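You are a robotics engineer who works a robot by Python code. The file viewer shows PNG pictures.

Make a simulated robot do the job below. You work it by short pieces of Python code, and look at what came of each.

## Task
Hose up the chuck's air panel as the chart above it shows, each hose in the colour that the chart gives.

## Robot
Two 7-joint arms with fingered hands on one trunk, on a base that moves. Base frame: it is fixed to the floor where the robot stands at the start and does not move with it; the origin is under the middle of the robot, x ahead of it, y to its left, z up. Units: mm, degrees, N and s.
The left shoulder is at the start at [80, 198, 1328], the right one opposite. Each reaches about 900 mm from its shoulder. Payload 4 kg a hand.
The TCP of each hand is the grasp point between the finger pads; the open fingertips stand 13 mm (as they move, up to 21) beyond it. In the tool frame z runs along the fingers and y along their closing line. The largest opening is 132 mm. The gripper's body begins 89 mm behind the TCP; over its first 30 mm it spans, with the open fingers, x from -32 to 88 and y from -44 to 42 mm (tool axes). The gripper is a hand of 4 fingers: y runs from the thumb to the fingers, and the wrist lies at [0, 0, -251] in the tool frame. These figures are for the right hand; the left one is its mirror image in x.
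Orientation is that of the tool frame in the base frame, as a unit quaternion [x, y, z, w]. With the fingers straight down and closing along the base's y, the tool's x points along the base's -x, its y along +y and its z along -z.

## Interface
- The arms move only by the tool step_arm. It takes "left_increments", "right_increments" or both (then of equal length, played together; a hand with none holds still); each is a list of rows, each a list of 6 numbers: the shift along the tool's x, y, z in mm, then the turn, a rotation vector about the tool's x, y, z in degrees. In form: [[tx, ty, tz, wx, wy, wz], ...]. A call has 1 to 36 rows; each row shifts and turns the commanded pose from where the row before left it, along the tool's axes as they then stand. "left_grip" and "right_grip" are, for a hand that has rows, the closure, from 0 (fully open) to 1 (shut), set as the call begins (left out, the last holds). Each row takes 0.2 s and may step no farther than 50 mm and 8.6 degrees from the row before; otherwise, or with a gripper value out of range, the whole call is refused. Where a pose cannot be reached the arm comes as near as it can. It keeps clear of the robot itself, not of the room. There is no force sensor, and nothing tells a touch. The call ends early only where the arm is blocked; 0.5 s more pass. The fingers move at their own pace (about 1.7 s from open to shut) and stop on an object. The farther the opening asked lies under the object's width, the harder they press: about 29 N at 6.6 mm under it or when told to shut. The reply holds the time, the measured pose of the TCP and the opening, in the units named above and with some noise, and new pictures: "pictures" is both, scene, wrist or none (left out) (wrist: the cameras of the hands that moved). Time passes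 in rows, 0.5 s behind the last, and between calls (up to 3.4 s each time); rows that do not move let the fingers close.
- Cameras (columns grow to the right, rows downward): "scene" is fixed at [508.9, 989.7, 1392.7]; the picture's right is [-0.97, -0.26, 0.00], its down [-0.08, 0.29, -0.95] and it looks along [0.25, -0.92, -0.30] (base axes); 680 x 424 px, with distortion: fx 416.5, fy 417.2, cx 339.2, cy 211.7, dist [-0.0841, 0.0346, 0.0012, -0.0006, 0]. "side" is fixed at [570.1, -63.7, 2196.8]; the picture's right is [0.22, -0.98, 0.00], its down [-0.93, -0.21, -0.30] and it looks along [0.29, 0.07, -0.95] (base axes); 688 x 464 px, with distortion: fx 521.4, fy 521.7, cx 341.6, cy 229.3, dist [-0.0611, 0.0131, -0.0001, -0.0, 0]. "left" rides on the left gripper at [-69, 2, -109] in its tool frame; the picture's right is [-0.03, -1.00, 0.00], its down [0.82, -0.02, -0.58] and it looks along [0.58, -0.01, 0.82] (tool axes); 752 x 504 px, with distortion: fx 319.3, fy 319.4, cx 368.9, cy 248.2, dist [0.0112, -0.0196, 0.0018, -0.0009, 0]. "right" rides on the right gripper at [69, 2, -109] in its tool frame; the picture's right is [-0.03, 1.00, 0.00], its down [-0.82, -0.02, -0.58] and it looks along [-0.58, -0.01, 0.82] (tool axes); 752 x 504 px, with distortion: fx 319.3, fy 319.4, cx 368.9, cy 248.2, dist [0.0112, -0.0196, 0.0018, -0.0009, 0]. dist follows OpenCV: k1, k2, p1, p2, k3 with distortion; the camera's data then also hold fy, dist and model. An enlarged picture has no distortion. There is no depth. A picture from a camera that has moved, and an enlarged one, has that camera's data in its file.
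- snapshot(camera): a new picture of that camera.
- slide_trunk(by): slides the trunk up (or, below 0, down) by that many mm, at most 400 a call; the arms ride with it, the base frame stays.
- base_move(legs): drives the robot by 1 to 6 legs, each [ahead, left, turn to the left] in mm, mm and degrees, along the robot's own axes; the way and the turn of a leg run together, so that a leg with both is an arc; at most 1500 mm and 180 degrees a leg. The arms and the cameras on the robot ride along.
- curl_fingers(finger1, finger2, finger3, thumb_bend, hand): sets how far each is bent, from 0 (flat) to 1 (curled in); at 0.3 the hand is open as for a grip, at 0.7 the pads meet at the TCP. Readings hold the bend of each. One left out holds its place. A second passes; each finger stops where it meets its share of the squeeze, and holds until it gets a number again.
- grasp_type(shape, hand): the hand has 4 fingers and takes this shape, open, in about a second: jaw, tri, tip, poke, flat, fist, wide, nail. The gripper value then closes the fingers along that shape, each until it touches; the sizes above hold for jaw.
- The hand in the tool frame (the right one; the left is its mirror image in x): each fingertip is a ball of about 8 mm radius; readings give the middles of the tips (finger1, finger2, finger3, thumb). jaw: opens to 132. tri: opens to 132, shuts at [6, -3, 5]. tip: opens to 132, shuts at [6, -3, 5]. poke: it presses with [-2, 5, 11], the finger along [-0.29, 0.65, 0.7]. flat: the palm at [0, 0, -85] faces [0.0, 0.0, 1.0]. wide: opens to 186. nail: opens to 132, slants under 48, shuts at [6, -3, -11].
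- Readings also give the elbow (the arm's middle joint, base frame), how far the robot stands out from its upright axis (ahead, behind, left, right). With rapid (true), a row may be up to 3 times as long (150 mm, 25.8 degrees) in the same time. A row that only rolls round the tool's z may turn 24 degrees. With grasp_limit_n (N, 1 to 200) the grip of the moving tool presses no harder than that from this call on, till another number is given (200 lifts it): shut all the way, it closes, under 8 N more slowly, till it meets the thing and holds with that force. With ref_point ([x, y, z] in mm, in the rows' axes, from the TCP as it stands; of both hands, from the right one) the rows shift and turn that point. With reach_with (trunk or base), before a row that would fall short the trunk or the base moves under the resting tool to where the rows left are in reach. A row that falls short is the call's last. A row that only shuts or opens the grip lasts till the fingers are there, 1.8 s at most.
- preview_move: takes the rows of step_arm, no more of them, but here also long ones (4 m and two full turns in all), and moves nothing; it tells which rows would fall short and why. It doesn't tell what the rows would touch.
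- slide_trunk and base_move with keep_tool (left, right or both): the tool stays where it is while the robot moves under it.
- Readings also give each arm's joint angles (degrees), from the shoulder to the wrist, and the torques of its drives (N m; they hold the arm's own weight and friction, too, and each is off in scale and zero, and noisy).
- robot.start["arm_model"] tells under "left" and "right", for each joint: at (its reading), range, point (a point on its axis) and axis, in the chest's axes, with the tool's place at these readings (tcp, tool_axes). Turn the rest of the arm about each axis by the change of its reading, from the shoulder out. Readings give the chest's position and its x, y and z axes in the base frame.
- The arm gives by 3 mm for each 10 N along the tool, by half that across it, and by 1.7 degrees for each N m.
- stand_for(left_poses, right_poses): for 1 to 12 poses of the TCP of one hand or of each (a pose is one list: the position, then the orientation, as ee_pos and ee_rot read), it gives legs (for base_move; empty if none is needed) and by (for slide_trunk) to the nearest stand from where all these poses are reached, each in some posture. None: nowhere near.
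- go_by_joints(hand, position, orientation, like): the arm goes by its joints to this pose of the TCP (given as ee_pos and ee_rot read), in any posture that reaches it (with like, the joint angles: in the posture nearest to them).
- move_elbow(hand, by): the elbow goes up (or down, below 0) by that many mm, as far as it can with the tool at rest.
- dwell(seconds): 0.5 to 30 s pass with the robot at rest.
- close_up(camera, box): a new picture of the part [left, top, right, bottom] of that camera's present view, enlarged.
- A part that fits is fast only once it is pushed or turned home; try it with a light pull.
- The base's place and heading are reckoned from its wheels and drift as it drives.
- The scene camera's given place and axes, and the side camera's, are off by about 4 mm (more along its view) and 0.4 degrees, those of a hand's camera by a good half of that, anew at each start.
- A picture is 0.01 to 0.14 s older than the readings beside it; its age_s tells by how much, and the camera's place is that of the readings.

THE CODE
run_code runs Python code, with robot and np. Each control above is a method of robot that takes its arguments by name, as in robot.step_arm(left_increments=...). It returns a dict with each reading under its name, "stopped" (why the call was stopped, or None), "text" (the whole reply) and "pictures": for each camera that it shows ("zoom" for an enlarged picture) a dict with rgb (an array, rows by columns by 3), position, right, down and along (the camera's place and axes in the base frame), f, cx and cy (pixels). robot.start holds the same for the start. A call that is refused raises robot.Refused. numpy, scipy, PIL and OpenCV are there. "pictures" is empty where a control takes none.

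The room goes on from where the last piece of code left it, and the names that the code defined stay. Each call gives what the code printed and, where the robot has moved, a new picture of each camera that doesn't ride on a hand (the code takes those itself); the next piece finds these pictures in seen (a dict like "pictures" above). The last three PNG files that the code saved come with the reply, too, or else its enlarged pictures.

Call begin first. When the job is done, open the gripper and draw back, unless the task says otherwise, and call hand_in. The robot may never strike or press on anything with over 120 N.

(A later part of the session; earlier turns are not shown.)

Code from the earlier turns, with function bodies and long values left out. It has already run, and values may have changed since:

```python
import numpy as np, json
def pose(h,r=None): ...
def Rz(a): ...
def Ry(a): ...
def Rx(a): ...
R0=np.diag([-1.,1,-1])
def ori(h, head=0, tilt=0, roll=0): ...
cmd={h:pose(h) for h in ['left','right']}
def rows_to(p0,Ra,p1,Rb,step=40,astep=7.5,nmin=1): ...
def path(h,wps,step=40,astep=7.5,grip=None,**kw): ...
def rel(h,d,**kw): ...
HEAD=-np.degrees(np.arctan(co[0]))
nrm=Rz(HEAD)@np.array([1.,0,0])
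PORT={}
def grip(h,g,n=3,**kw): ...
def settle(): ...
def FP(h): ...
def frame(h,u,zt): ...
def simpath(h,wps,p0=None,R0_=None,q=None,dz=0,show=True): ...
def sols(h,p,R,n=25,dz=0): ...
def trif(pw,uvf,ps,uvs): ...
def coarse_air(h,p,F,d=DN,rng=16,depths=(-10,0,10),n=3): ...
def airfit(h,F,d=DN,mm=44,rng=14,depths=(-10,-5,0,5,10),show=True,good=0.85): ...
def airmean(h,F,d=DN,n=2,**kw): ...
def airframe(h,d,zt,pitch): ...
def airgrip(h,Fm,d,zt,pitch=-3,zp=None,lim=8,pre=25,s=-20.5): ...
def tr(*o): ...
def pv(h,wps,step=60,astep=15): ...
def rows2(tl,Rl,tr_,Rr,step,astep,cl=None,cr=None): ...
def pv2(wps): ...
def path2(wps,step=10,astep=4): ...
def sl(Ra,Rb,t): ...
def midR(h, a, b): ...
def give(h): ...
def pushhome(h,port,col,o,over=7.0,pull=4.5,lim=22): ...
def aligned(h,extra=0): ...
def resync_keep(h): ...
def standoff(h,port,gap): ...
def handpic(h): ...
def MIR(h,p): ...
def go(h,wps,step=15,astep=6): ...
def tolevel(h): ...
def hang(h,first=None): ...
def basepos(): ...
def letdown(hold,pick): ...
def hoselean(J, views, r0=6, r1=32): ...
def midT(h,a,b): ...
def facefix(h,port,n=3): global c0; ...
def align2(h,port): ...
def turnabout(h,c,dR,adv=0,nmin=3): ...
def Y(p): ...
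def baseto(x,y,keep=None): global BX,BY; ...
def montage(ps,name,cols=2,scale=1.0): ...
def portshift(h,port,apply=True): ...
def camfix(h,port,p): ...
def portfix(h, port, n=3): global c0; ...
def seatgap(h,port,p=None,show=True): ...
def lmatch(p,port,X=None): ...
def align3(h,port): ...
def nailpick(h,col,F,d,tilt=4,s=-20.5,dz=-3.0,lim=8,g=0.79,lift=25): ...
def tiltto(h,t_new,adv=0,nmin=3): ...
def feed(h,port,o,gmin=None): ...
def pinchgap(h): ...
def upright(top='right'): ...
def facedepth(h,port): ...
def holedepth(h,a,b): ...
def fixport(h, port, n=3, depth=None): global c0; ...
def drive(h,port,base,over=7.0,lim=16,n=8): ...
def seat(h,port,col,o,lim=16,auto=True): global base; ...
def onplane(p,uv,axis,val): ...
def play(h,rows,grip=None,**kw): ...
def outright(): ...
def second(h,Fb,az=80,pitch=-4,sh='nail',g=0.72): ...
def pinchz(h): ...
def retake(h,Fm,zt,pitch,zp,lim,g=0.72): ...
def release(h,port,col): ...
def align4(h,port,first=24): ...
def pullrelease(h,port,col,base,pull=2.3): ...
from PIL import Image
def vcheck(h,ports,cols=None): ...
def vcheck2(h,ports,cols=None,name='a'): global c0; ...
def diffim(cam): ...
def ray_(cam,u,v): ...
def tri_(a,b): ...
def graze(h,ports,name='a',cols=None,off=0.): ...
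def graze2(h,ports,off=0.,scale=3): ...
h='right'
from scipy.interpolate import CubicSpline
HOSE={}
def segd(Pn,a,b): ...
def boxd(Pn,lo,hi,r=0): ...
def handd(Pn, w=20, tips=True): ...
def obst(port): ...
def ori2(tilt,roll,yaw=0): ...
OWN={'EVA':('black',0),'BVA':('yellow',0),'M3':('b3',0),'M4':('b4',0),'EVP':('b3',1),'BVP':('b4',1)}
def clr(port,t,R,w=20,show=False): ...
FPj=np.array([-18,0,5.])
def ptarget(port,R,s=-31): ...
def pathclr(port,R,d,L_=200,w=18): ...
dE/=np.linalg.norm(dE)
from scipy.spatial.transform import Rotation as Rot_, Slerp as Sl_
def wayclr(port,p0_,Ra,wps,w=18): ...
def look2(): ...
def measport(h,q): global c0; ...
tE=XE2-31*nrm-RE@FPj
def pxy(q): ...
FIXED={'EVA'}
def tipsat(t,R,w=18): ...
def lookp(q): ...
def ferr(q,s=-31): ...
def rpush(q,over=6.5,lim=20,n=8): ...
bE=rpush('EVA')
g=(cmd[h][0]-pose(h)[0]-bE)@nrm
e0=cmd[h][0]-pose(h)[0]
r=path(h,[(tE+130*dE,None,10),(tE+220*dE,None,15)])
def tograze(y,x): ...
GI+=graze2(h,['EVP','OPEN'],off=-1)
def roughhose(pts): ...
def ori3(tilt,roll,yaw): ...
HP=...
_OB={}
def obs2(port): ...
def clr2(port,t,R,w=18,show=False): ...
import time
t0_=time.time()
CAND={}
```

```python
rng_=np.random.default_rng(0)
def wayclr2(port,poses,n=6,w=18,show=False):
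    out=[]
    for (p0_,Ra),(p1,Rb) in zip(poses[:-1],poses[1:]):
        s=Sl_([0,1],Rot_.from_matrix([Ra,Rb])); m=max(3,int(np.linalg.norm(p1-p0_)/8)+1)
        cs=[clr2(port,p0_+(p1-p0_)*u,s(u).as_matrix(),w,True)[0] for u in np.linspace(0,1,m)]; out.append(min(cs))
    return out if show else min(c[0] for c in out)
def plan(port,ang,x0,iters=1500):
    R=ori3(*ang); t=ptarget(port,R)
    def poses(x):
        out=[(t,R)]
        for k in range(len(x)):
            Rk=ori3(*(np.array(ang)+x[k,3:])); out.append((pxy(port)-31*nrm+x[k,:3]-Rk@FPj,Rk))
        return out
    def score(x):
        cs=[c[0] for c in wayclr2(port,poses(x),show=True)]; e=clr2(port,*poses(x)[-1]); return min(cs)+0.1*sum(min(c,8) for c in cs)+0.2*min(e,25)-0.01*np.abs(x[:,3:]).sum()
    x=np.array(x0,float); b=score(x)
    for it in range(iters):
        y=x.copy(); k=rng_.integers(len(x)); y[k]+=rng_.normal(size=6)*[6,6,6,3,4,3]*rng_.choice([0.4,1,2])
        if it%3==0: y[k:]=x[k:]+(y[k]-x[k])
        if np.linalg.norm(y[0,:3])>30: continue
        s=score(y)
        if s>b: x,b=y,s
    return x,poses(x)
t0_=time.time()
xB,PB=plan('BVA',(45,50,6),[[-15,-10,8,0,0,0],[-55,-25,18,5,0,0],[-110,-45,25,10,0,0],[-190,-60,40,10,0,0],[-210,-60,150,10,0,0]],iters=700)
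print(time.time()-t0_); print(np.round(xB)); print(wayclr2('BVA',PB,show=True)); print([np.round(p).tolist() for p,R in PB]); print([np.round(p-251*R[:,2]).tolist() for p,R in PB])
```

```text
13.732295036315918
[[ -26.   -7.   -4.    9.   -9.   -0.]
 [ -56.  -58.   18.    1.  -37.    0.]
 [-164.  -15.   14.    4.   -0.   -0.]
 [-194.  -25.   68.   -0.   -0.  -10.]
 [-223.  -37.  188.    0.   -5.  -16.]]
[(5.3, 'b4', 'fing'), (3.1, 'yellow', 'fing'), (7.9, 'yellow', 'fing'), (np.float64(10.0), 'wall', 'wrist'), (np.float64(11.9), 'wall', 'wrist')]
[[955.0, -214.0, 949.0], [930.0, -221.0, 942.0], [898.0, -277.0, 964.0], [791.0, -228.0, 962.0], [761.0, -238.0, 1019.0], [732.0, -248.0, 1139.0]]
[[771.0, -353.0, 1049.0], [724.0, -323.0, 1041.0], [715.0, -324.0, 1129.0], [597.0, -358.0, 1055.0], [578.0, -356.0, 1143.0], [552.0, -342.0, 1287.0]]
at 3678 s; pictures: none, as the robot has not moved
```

```python
def plan2(port,ang,x0,iters=500):
    R=ori3(*ang); t=ptarget(port,R)
    poses=lambda x:[(t,R)]+[(t+d,R) for d in x]
    def score(x):
        cs=[c[0] for c in wayclr2(port,poses(x),show=True)]; e=clr2(port,*poses(x)[-1]); ln=np.linalg.norm(np.diff(np.vstack([[0,0,0],x]),axis=0),axis=1).sum()
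        return min(cs)+0.1*sum(min(c,8) for c in cs)+0.2*min(e,12)-0.01*ln
    x=np.array(x0,float); b=score(x)
    for it in range(iters):
        y=x.copy(); k=rng_.integers(len(x)); y[k]+=rng_.normal(size=3)*6*rng_.choice([0.4,1,2])
        if it%3==0: y[k:]=x[k:]+(y[k]-x[k])
        if np.linalg.norm(y[0])>30 or y[-1,2]<130: continue
        s=score(y)
        if s>b: x,b=y,s
    return x,poses(x)
PL={}
for ang in ((45,50,6),(50,45,8),(50,50,4),(55,40,8),(52,55,6)):
    x,Ps=plan2('BVA',ang,[[-20,-8,5],[-70,-20,15],[-130,-22,25],[-160,-22,60],[-170,-20,140]])
    PL[ang]=Ps; print(ang,np.round(x).tolist()); print('   ',wayclr2('BVA',Ps,show=True))
```

```text
(45, 50, 6) [[-28.0, 1.0, -10.0], [-77.0, -13.0, 14.0], [-146.0, -2.0, 51.0], [-150.0, 0.0, 65.0], [-162.0, 10.0, 130.0]]
    [(2.9, 'yellow', 'fing'), (-8.1, 'yellow', 'fing'), (np.float64(1.8), 'wall', 'wrist'), (10.2, 'white', 'fing'), (10.2, 'white', 'fing')]
(50, 45, 8) [[-9.0, -23.0, 16.0], [-55.0, -26.0, 22.0], [-113.0, -22.0, 24.0], [-141.0, -18.0, 67.0], [-150.0, -11.0, 130.0]]
    [(1.9, 'yellow', 'cam'), (3.9, 'yellow', 'fing'), (4.5, 'white', 'fing'), (np.float64(8.8), 'wall', 'wrist'), (9.6, 'white', 'fing')]
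(50, 50, 4) [[-28.0, -3.0, -6.0], [-65.0, -17.0, 18.0], [-107.0, -22.0, 22.0], [-138.0, -25.0, 66.0], [-147.0, -16.0, 130.0]]
    [(1.8, 'yellow', 'fing'), (-7.4, 'yellow', 'fing'), (4.2, 'white', 'fing'), (np.float64(8.2), 'wall', 'wrist'), (np.float64(8.2), 'wall', 'wrist')]
(55, 40, 8) [[-16.0, -16.0, 11.0], [-71.0, -40.0, 22.0], [-105.0, -40.0, 49.0], [-118.0, -39.0, 68.0], [-146.0, -24.0, 130.0]]
    [(-0.4, 'yellow', 'cam'), (1.7, 'yellow', 'fing'), (8.0, 'yellow', 'fing'), (8.2, 'white', 'fing'), (8.0, 'white', 'fing')]
(52, 55, 6) [[-13.0, -0.0, -8.0], [-67.0, -21.0, 16.0], [-120.0, -16.0, 37.0], [-139.0, -16.0, 61.0], [-144.0, -5.0, 130.0]]
    [(np.float64(-0.5), 'table', 'hand'), (-7.7, 'yellow', 'fing'), (2.5, 'yellow', 'fing'), (8.2, 'white', 'fing'), (8.1, 'white', 'fing')]
at 3678 s; pictures: none, as the robot has not moved
```

```python
Ps=PL[(50,45,8)]; RB=Ps[0][1]; tB=Ps[0][0]
wps=[(np.array([850,-170,1140.]),ori3(25,15,3)),(Ps[5][0]+[0,15,25],RB)]+[(p,None) for p,R in Ps[::-1]]
print([np.round(w[0]).tolist() for w in wps])
rows=[]; p0_,Ra=cmd[h]
for w in wps:
    Rb=Ra if w[1] is None else w[1]; rows+=rows_to(p0_,Ra,w[0],Rb,60,15); p0_,Ra=w[0],Rb
print(robot.preview_move(right_increments=rows)['text'])
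```

```text
[[850.0, -170.0, 1140.0], [805.0, -210.0, 1102.0], [805.0, -225.0, 1077.0], [815.0, -232.0, 1014.0], [843.0, -236.0, 971.0], [901.0, -240.0, 968.0], [946.0, -237.0, 962.0], [955.0, -214.0, 947.0]]
every row is in reach
right fingertips at the last pose, as now bent (base frame): [[947.0, -192.0, 947.0], [969.0, -210.0, 970.0], [972.0, -235.0, 945.0], [950.0, -216.0, 924.0]]
at 3678 s; pictures: scene, side
```

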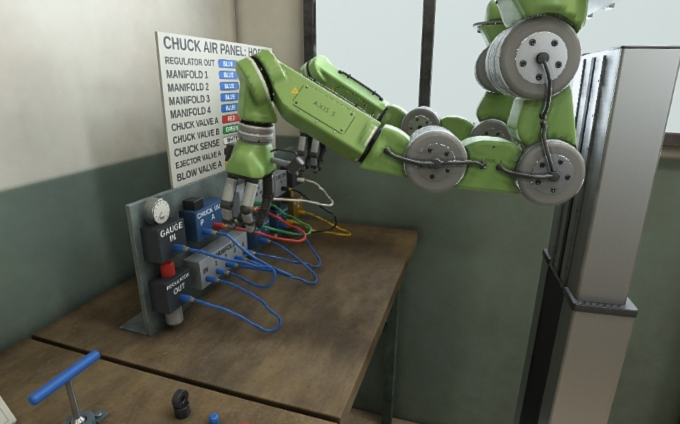

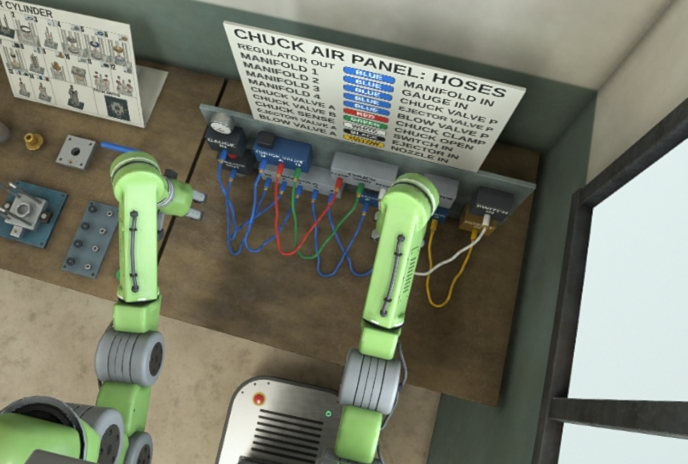

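```python
def stepgo(p,R=None,lim=-422,seg=30,step=10):
    p0_,Ra=cmd[h]; p=np.array(p,float); n=max(1,int(np.ceil(np.linalg.norm(p-p0_)/seg)))
    Rb=Ra if R is None else R; s=Sl_([0,1],Rot_.from_matrix([Ra,Rb]))
    for u in np.linspace(0,1,n+1)[1:]:
        r=go(h,[(p0_+(p-p0_)*u,s(u).as_matrix())],step=step,astep=5)
        if outright()<lim: raise RuntimeError('too near the wall %.0f'%outright())
    print(np.round(p),'elbow',r['right_elbow'],'out %.0f'%outright(),r['right_joint angles']); return r
stepgo([850,-110,1140],ori3(25,15,3),seg=100)
stepgo([805,-120,1105],RB,seg=100)
stepgo([805,-210,1100]); settle()
look2()
```

```text
[ 850. -110. 1140.] elbow [481.6, -121.5, 1198.4] out -236 [10.7, -24.7, 75.9, 77.5, 66.4, -130.7, -41.6]
[ 805. -120. 1105.] elbow [355.5, -79.9, 1137.1] out -305 [33.7, -42.5, 50.8, 100.1, 87.3, -90.6, -76.8]
[ 805. -210. 1100.] elbow [404.1, -110.4, 1141.3] out -395 [47.8, -31.5, 52.0, 86.9, 99.5, -106.1, -77.1]
at 3687 s; pictures: scene, side, a.png
```

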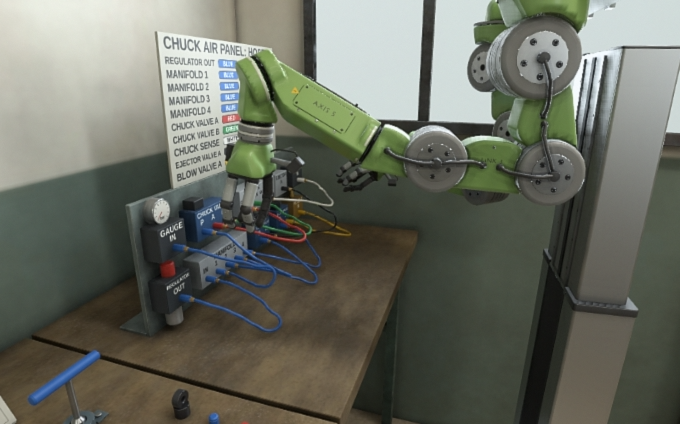

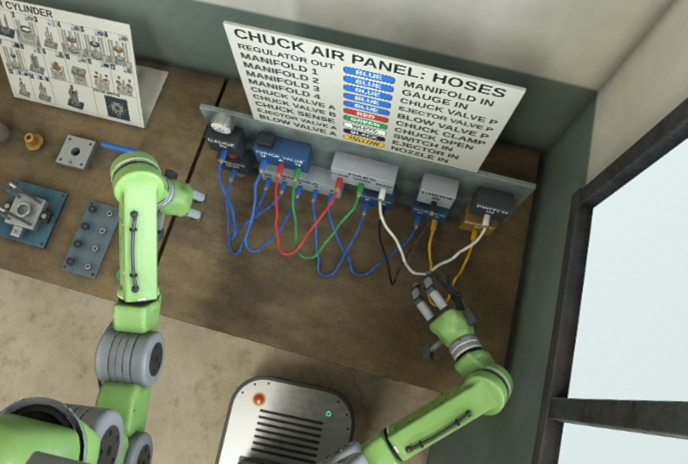

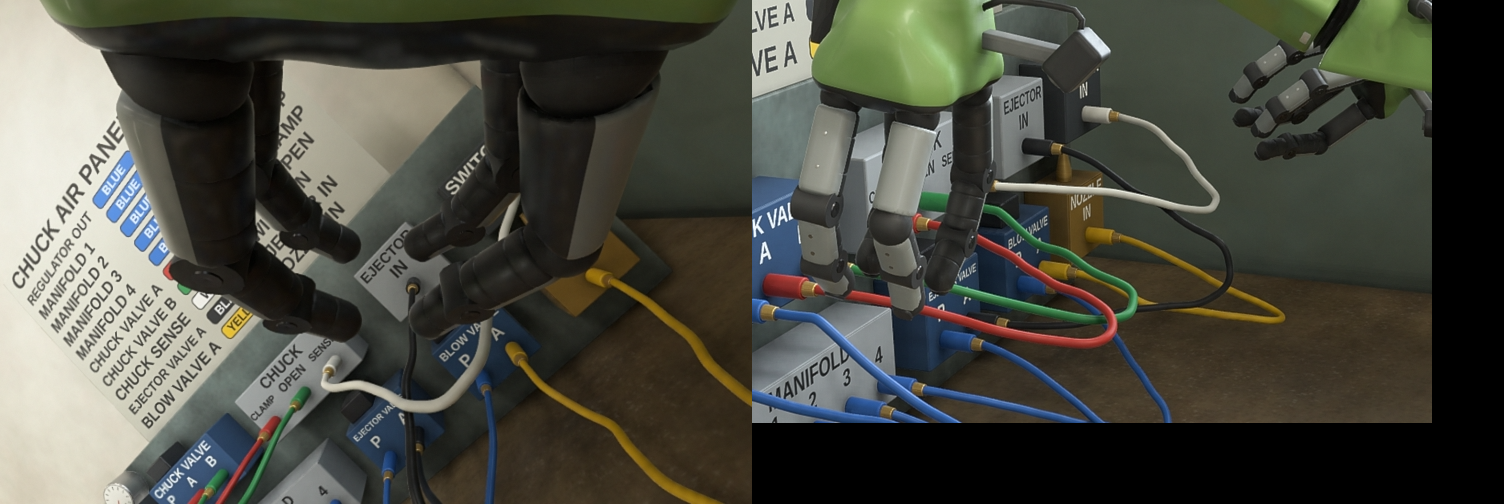

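```python
print(wayclr2('BVA',[(cmd[h][0],RB),(np.array([800,-215,1050.]),RB),(np.array([812,-230,1012.]),RB),(Ps[3][0],RB),(Ps[2][0],RB)],show=True))
stepgo([800,-215,1050]); stepgo([812,-230,1012],lim=-430); stepgo(Ps[3][0],lim=-432); stepgo(Ps[2][0],lim=-432,step=8); settle()
print(cmd[h][0]-pose(h)[0])
XB=measport(h,'BVA')
look2()
```

```text
[(24.2, 'white', 'fing'), (11.3, 'white', 'fing'), (np.float64(8.8), 'wall', 'wrist'), (4.5, 'white', 'fing')]
[ 800. -215. 1050.] elbow [400.2, -103.8, 1134.1] out -402 [49.1, -29.6, 46.3, 82.9, 98.9, -103.3, -86.1]
[ 812. -230. 1012.] elbow [411.3, -123.3, 1125.8] out -418 [49.2, -23.4, 41.4, 75.9, 98.2, -100.4, -92.8]
[ 843. -236.  971.] elbow [434.9, -142.2, 1119.2] out -424 [46.0, -14.6, 34.7, 66.8, 95.8, -93.0, -101.2]
[ 901. -240.  968.] elbow [471.8, -172.3, 1128.3] out -426 [40.3, -4.2, 30.7, 58.9, 93.0, -85.4, -103.5]
[-0.98  1.54 -1.92]
BVA [1004.04 -221.93  956.05] vs [1001.34 -222.15  955.85] [0.95, 0.95]
at 3696 s; pictures: scene, side, a.png
```

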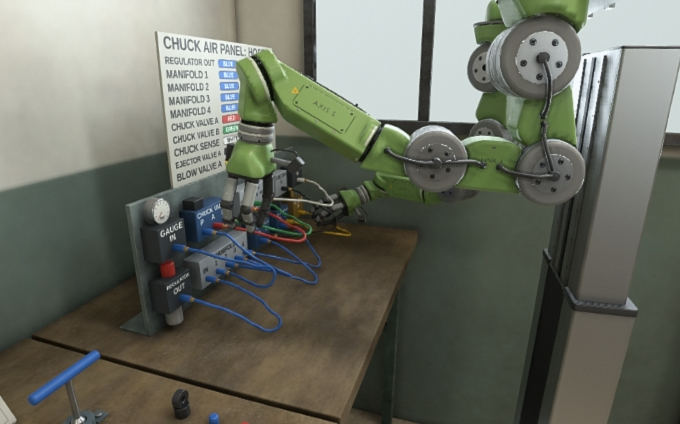

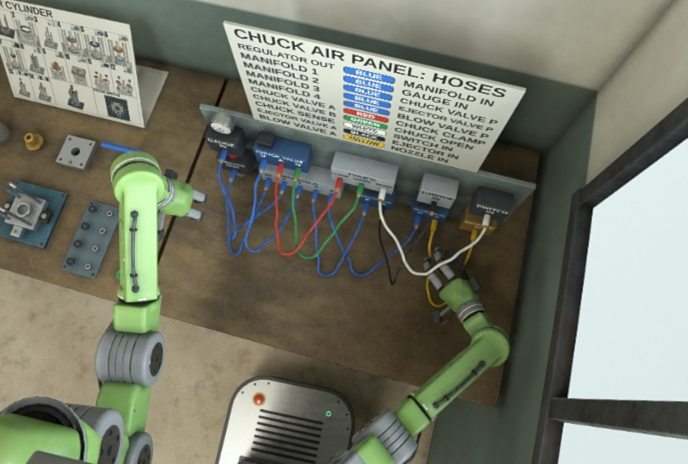

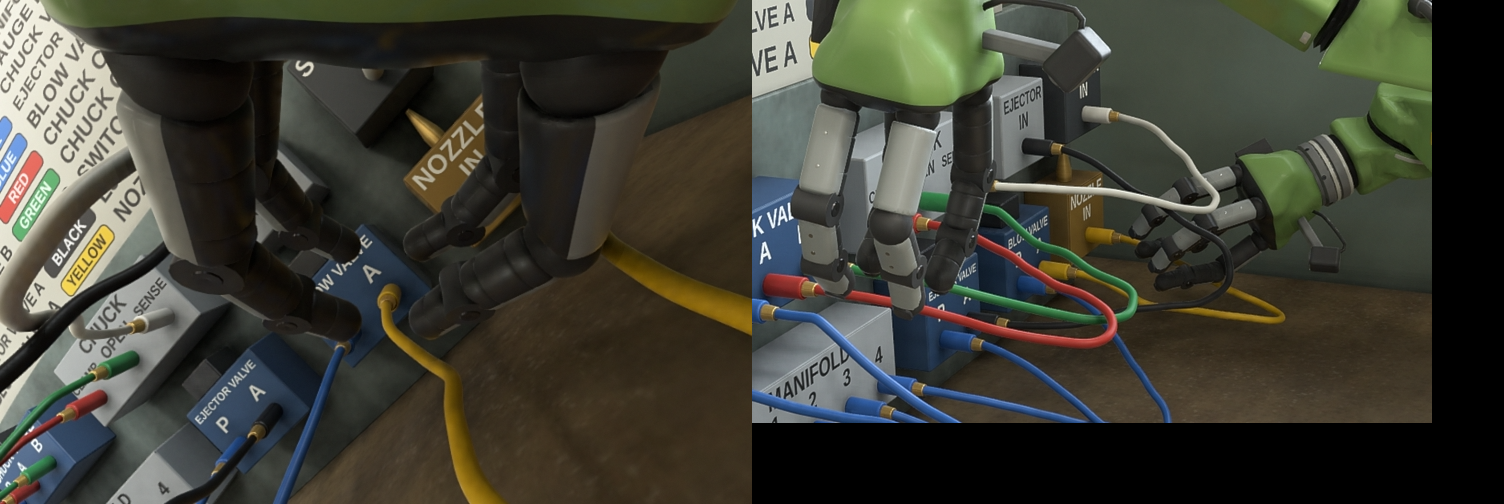

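```python
e0=cmd[h][0]-pose(h)[0]
stepgo(Ps[1][0]+e0,lim=-432,step=6); settle()
XB2=measport(h,'BVA'); PORT['BVA']=XB2.copy(); FIXED.add('BVA'); _OB.clear()
lookp('BVA')
```

```text
[ 945. -236.  961.] elbow [504.4, -184.3, 1134.6] out -422 [36.0, 4.9, 25.9, 51.5, 91.6, -79.0, -107.3]
BVA [1005.99 -222.37  955.85] vs [1001.34 -222.15  955.85] [0.59, 0.59]
finger point - ferrule [-14.39 -23.6   16.35]
at 3699 s; pictures: scene, side, a.png
```

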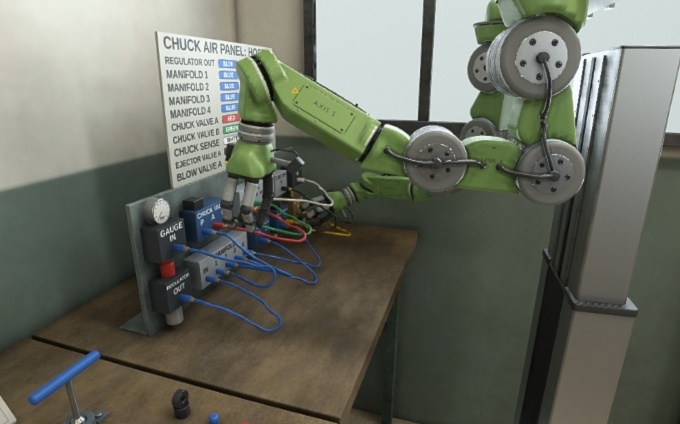

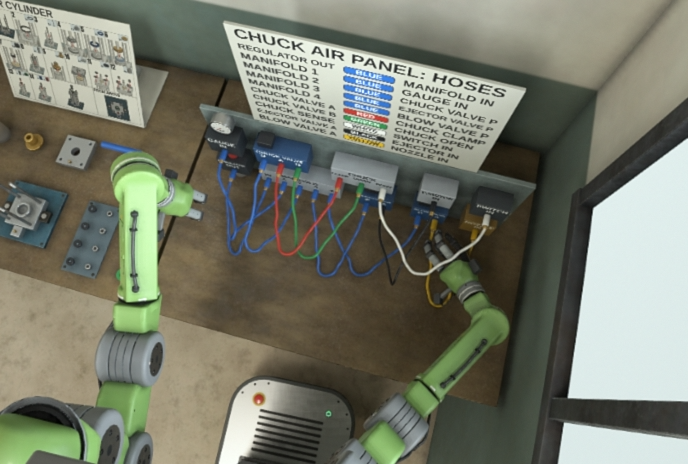

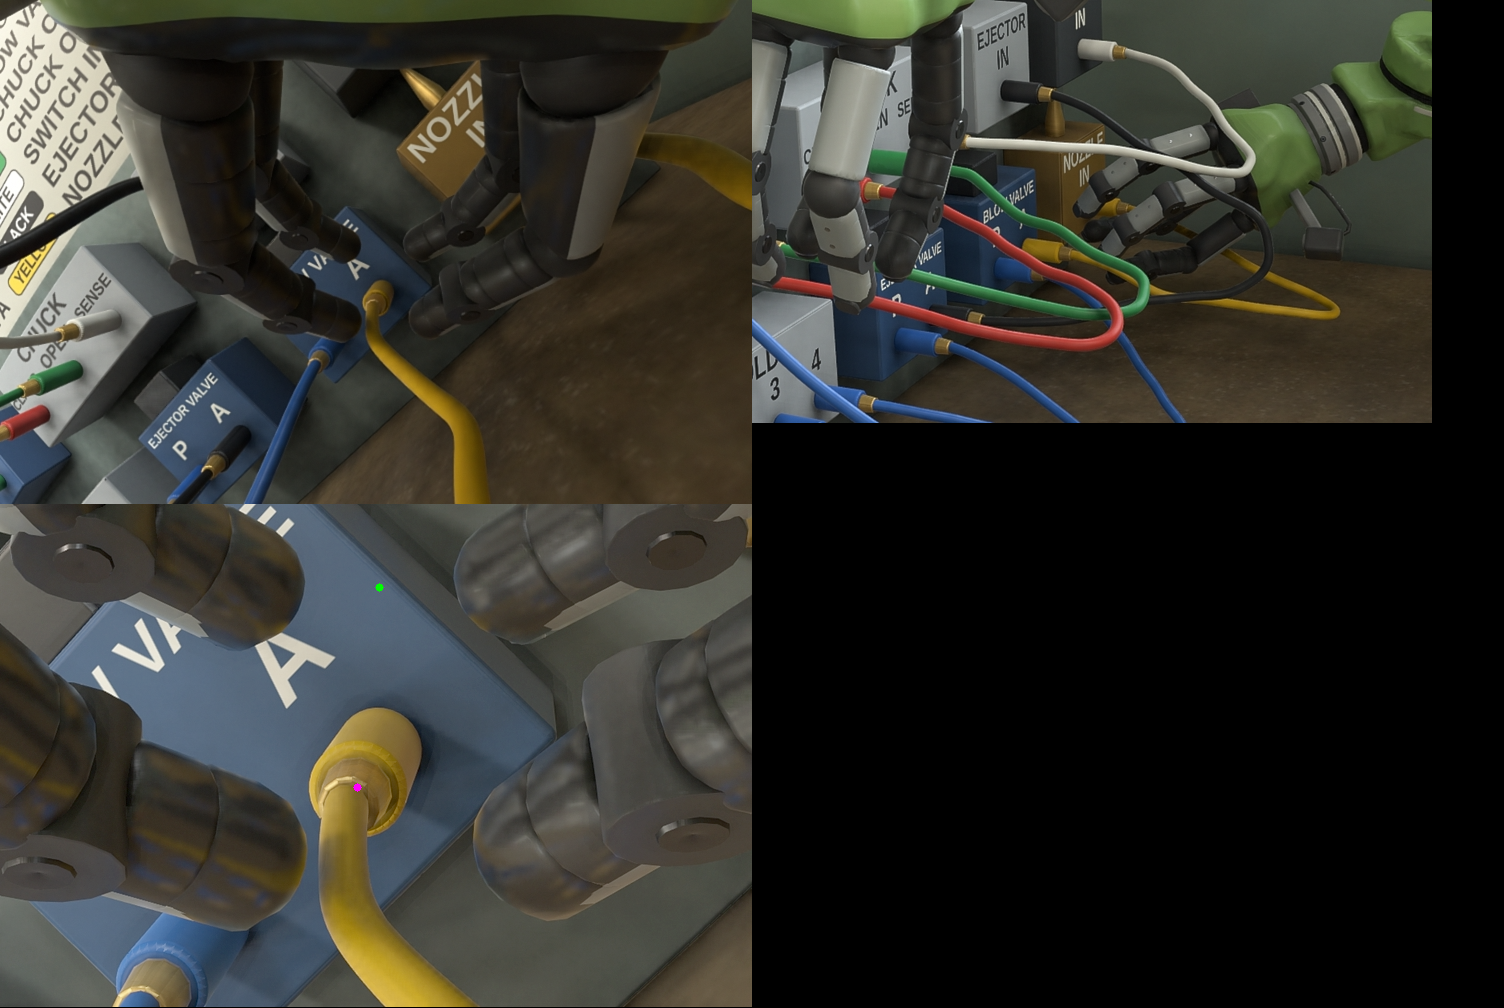

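```python
PORT['BVA']=np.array([1003.,-221.9,956.0]); _OB.clear(); tB=ptarget('BVA',RB); e0=cmd[h][0]-pose(h)[0]
for off in ([-12,-23,16],[-10,-14,12],[-7,-7,7],[-5,-3,3],[0,0,0]):
    t=tB+off; T_=tipsat(t,RB); d=[np.linalg.norm(HOSE['yellow']-p,axis=1).min()-10.5 for p in T_]
    print(off,clr2('BVA',t,RB,18,True)[:3],np.round(d,1))
r=path(h,[(tB+[-10,-14,12]+e0,None,4),(tB+[-7,-6,6]+e0,None,4)]); settle(); print(cmd[h][0]-pose(h)[0]-e0)
measport(h,'BVA'); lookp('BVA')
```

```text
[-12, -23, 16] [(5.1, 'yellow', 'fing'), (5.5, 'white', 'palm'), (np.float64(7.7), 'wall', 'wrist')] [20.7 24.8  9.9  5.6]
[-10, -14, 12] [(0.0, 'yellow', 'fing'), (4.7, 'white', 'palm'), (12.1, 'yellow', 'cam')] [14.4 15.5 11.8  0.5]
[-7, -7, 7] [(3.6, 'yellow', 'fing'), (5.8, 'white', 'palm'), (6.3, 'yellow', 'cam')] [ 9.5  9.  15.1  4.1]
[-5, -3, 3] [(3.6, 'yellow', 'cam'), (7.3, 'white', 'palm'), (7.5, 'yellow', 'fing')] [ 7.1  7.  18.   9.1]
[0, 0, 0] [(1.5, 'yellow', 'cam'), (3.7, 'b4', 'fing'), (7.9, 'white', 'palm')] [ 7.   7.8 20.6 14.7]
[-0.61  1.5  -1.09]
BVA [1003.  -221.9  956. ] vs [1003.  -221.9  956. ] [0.8, 0.8]
finger point - ferrule [-7.38 -7.68  6.39]
at 3701 s; pictures: scene, side, a.png
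```

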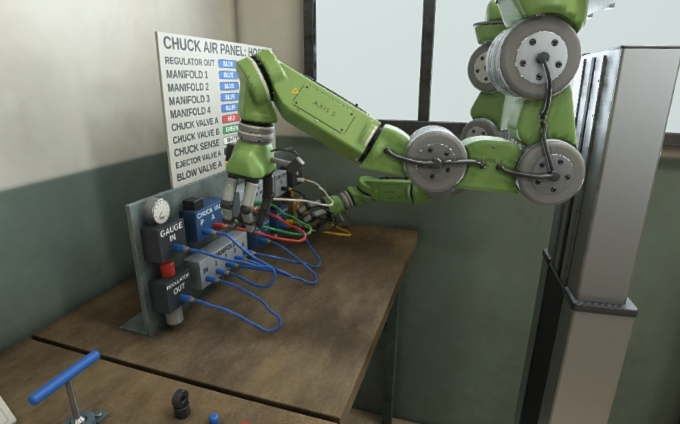

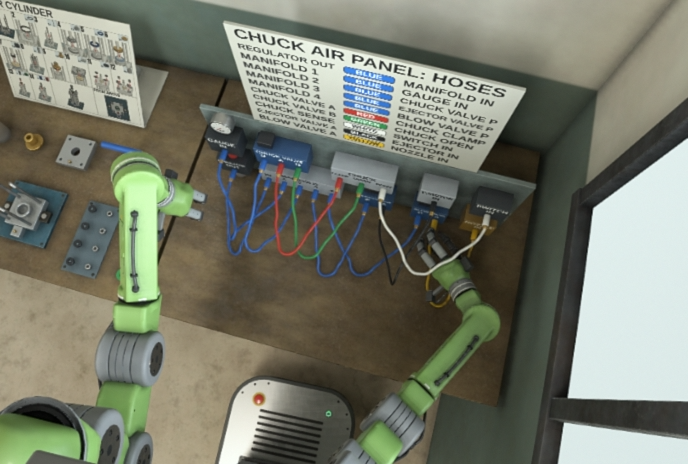

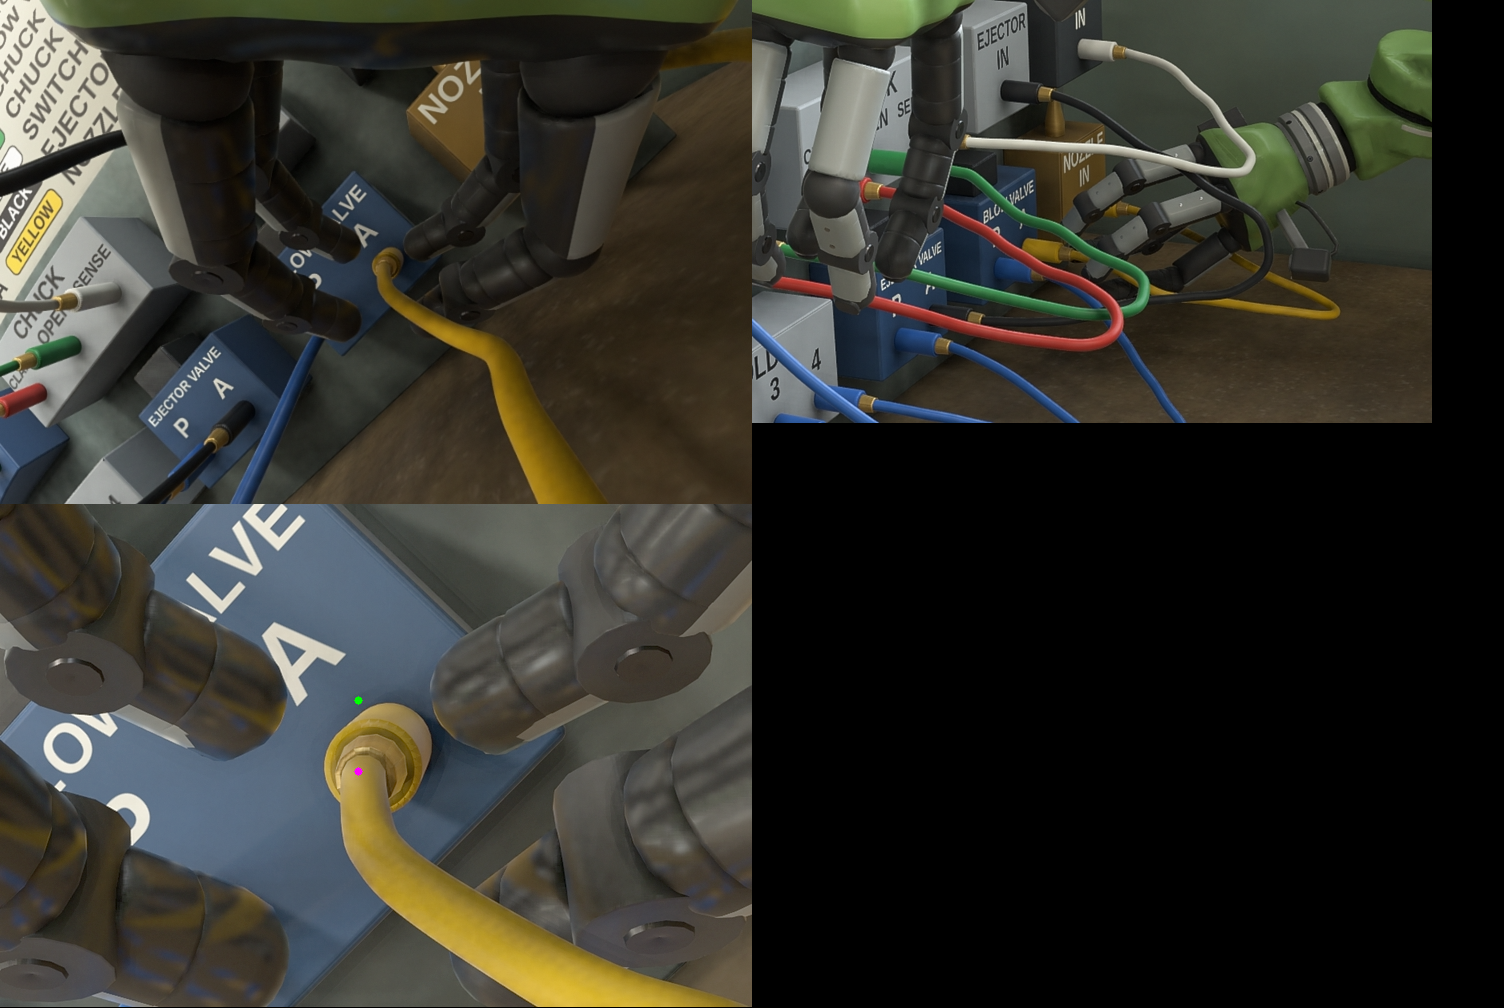

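```python
for it in range(2):
    e,m=ferr('BVA',-32); print(e,m); rel(h,e*(1 if it==0 else 0.7),step=3); settle()
print(ferr('BVA',-32))
lookp('BVA')
```

```text
[ 6.29  5.98 -6.64] 0.8001824
[-0.21  0.16  0.37] 0.93573934
(array([-0.21,  0.16,  0.37]), np.float32(0.936222))
finger point - ferrule [-0.87 -1.86 -0.37]
at 3703 s; pictures: scene, side, a.png
```

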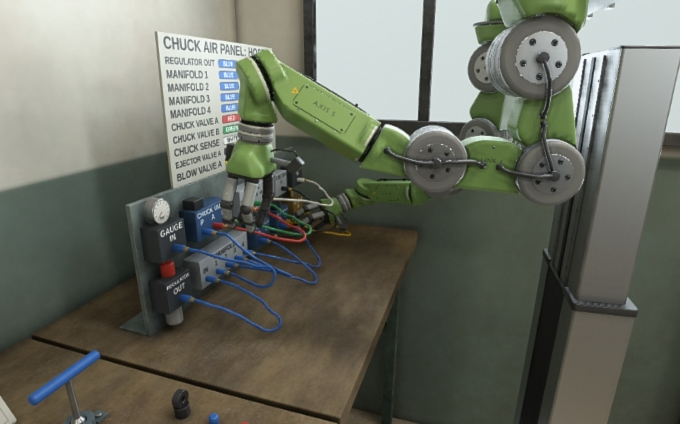

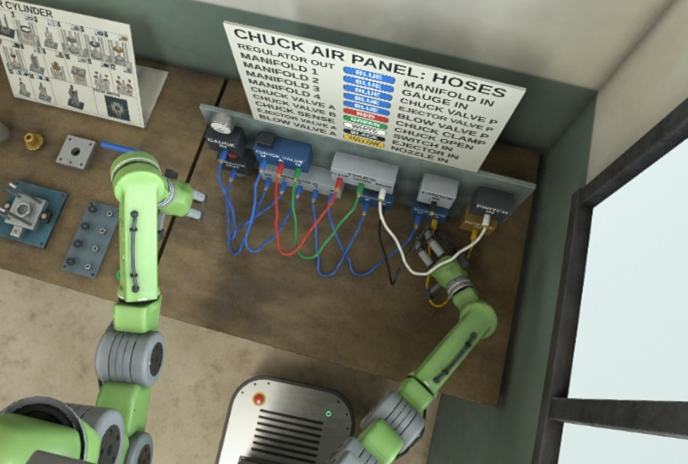

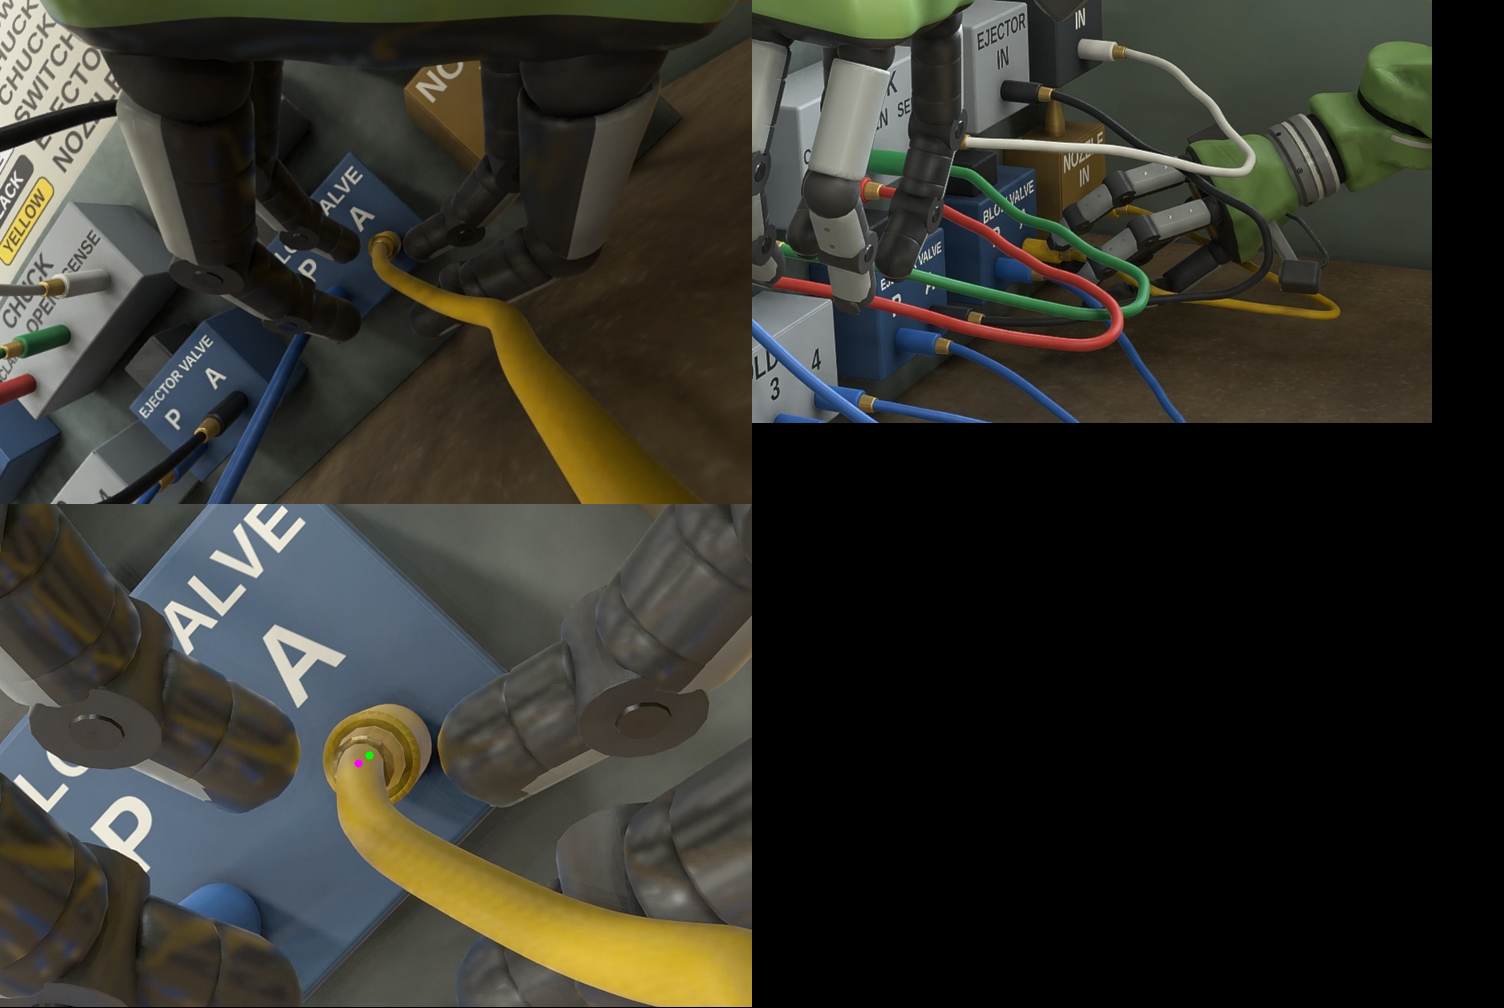

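```python
bB=rpush('BVA')
```

```text
width 0.0 e [ 1.28  2.73 -0.32] [-0.54, 13.65, 11.91, 7.55, 1.21, 0.45, -0.07]
0 adv 0.3 give [ 1.2 -0.2  0.3] 0.0 [-1.48, 14.9, 12.14, 7.59, 1.28, 0.82, -0.08] None
1 adv 1.3 give [ 1.7  0.2 -0.8] 0.0 [-0.71, 16.06, 13.29, 8.51, 1.56, 1.17, -0.01] None
2 adv 1.8 give [ 2.7 -0.1 -0.8] 0.0 [-0.98, 17.21, 13.48, 8.46, 1.74, 1.37, -0.09] None
3 adv 1.4 give [ 4.6 -0.1 -1.7] 0.0 [-1.79, 17.5, 14.08, 9.08, 1.81, 1.68, -0.05] None
4 adv 1.9 give [ 5.6  0.2 -1.6] 0.0 [-1.62, 19.35, 14.51, 9.11, 1.86, 2.07, -0.04] None
5 adv 1.9 give [ 7.2  1.8 -1.6] 0.0 [-1.49, 19.91, 14.9, 9.44, 2.0, 2.3, -0.02] None
finger point - ferrule [-0.46 -2.55 -1.21]
at 3709 s; pictures: scene, side, a.png
```

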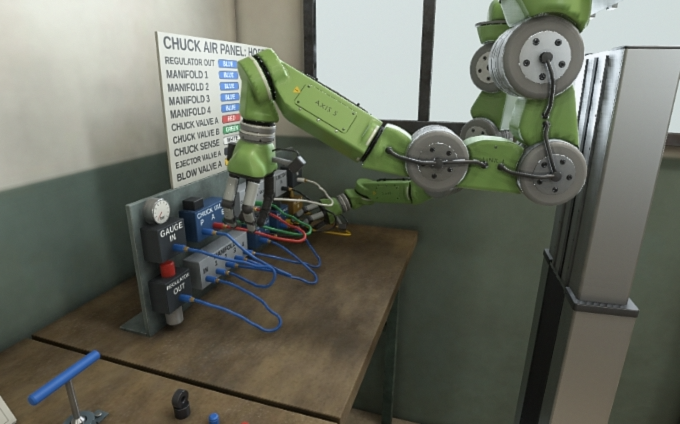

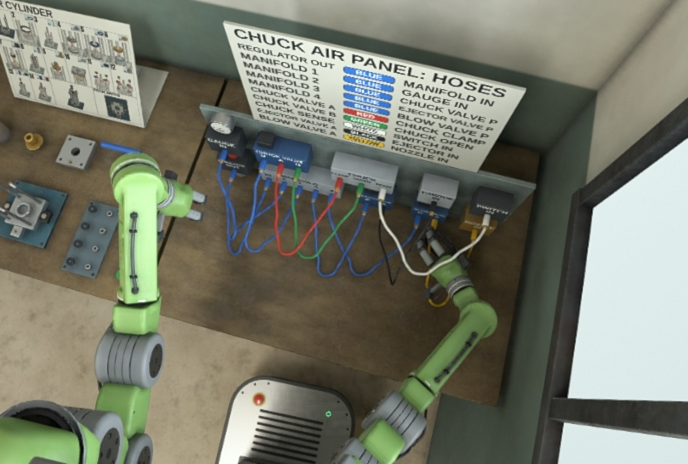

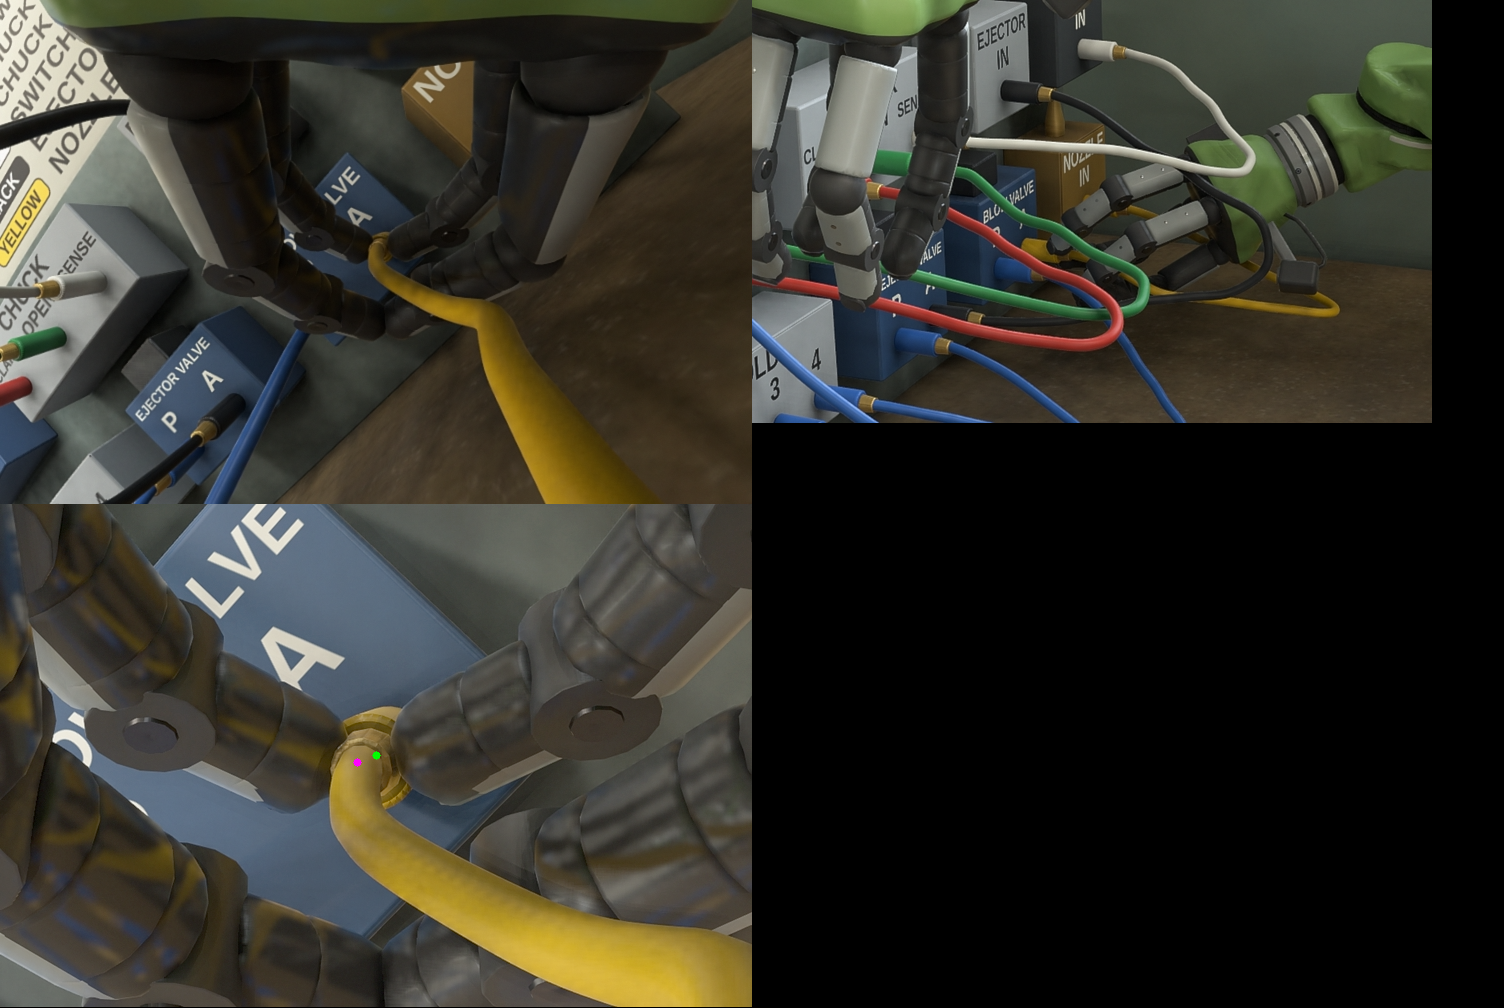

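```python
g=(cmd[h][0]-pose(h)[0]-bB)@nrm; rel(h,-(g-2.0)*nrm,step=2)
grip(h,0.86,5,grasp_limit_n=200); settle()
e0=cmd[h][0]-pose(h)[0]; print(e0)
r=path(h,[(tB+[-7,-6,6]+e0*0.5,None,4),(tB+[-10,-14,12],None,4),(Ps[1][0],None,4)]); settle()
stepgo(Ps[2][0],lim=-432,step=8); settle(); look2(); Image.open('a.png').save('b.png')
stepgo(Ps[3][0],lim=-432); stepgo([812,-230,1012],lim=-432); stepgo([800,-212,1050]); stepgo([805,-190,1100]); stepgo([805,-120,1105],seg=100); settle()
look2()
```

```text
[-0.02  2.24 -0.62]
[ 901. -240.  968.] elbow [469.8, -168.8, 1124.6] out -426 [40.3, -4.2, 30.2, 59.7, 92.8, -85.5, -103.1]
[ 843. -236.  971.] elbow [433.6, -143.5, 1118.7] out -422 [45.8, -14.4, 33.7, 68.1, 95.5, -92.8, -100.8]
[ 812. -230. 1012.] elbow [408.9, -122.7, 1126.1] out -416 [49.1, -22.9, 39.8, 77.2, 97.9, -100.3, -92.4]
[ 800. -212. 1050.] elbow [397.9, -110.0, 1132.8] out -398 [48.5, -29.0, 44.4, 84.1, 98.4, -102.5, -86.3]
[ 805. -190. 1100.] elbow [394.0, -100.7, 1141.2] out -374 [45.1, -33.4, 49.8, 91.1, 96.9, -102.9, -77.3]
[ 805. -120. 1105.] elbow [356.2, -78.8, 1144.5] out -304 [33.4, -41.3, 48.5, 100.6, 87.0, -89.9, -77.6]
at 3728 s; pictures: scene, side, b.png, a.png
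```

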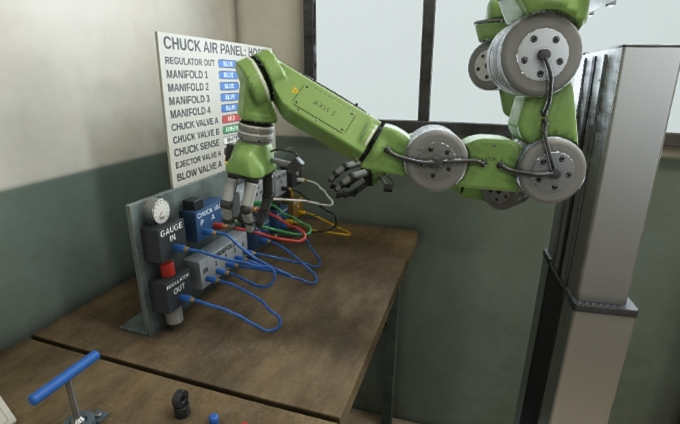

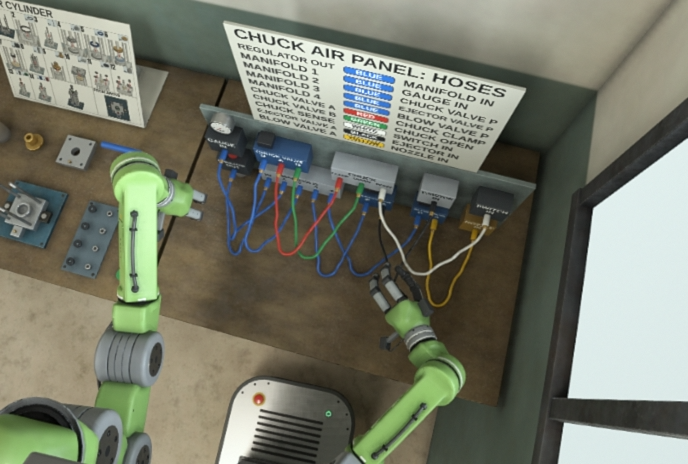

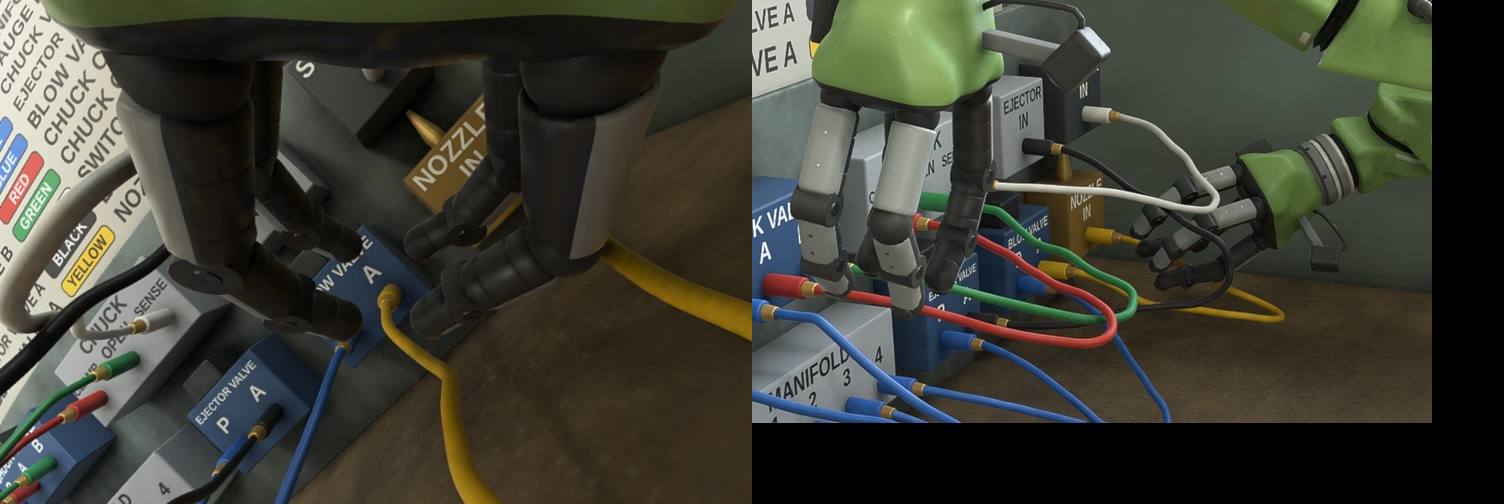

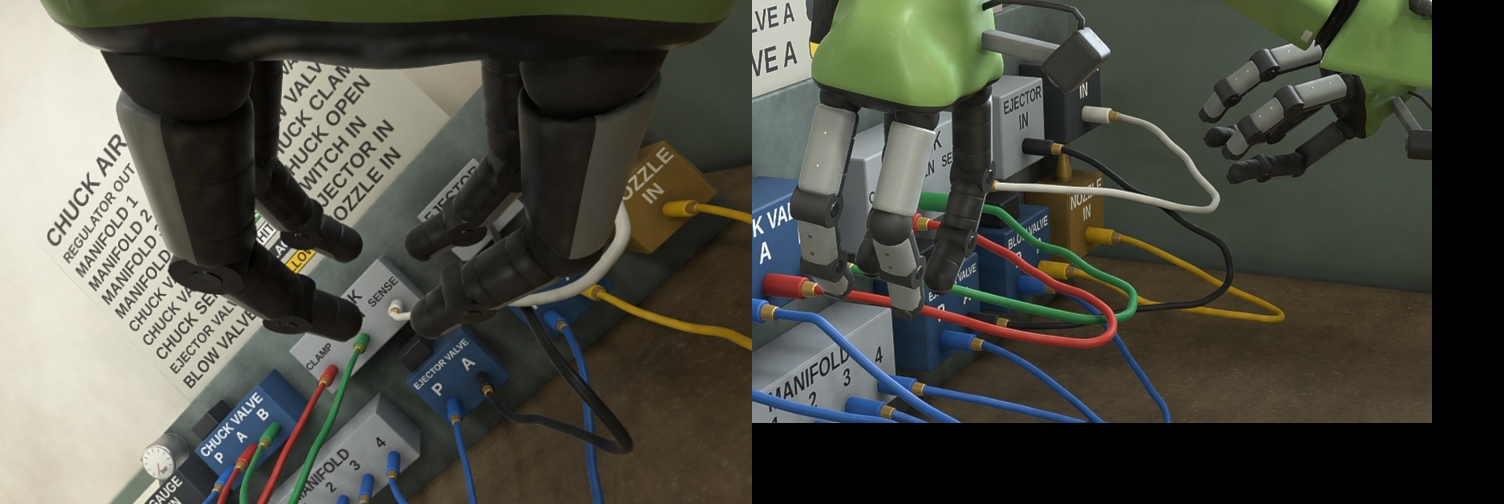

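```python
stepgo([850,-110,1140],ori3(25,15,3),seg=100)
tograze(-200,975)
GI=graze2(h,['BVP','EJ'],off=-4)
go(h,[(np.array([972,-275,1172.]),None)]); settle()
GI+=graze2(h,['BVA'],off=0)
go(h,[(np.array([968,-312,1172.]),None)]); settle(); print(outright())
GI+=graze2(h,['NOZ','SW'],off=-6)
montage(GI,'a',cols=5)
go(h,[(np.array([915,-120,1172.]),None),(np.array([900,-120,1172.]),ori(h,-46,0)),(np.array([880,-120,1160.]),ori(h,0,5))]); settle()
```

```text
[ 850. -110. 1140.] elbow [482.3, -123.8, 1199.9] out -233 [10.3, -23.5, 73.8, 78.7, 66.3, -131.2, -40.9]
-373.4
at 3748 s; pictures: scene, side, a.png
```

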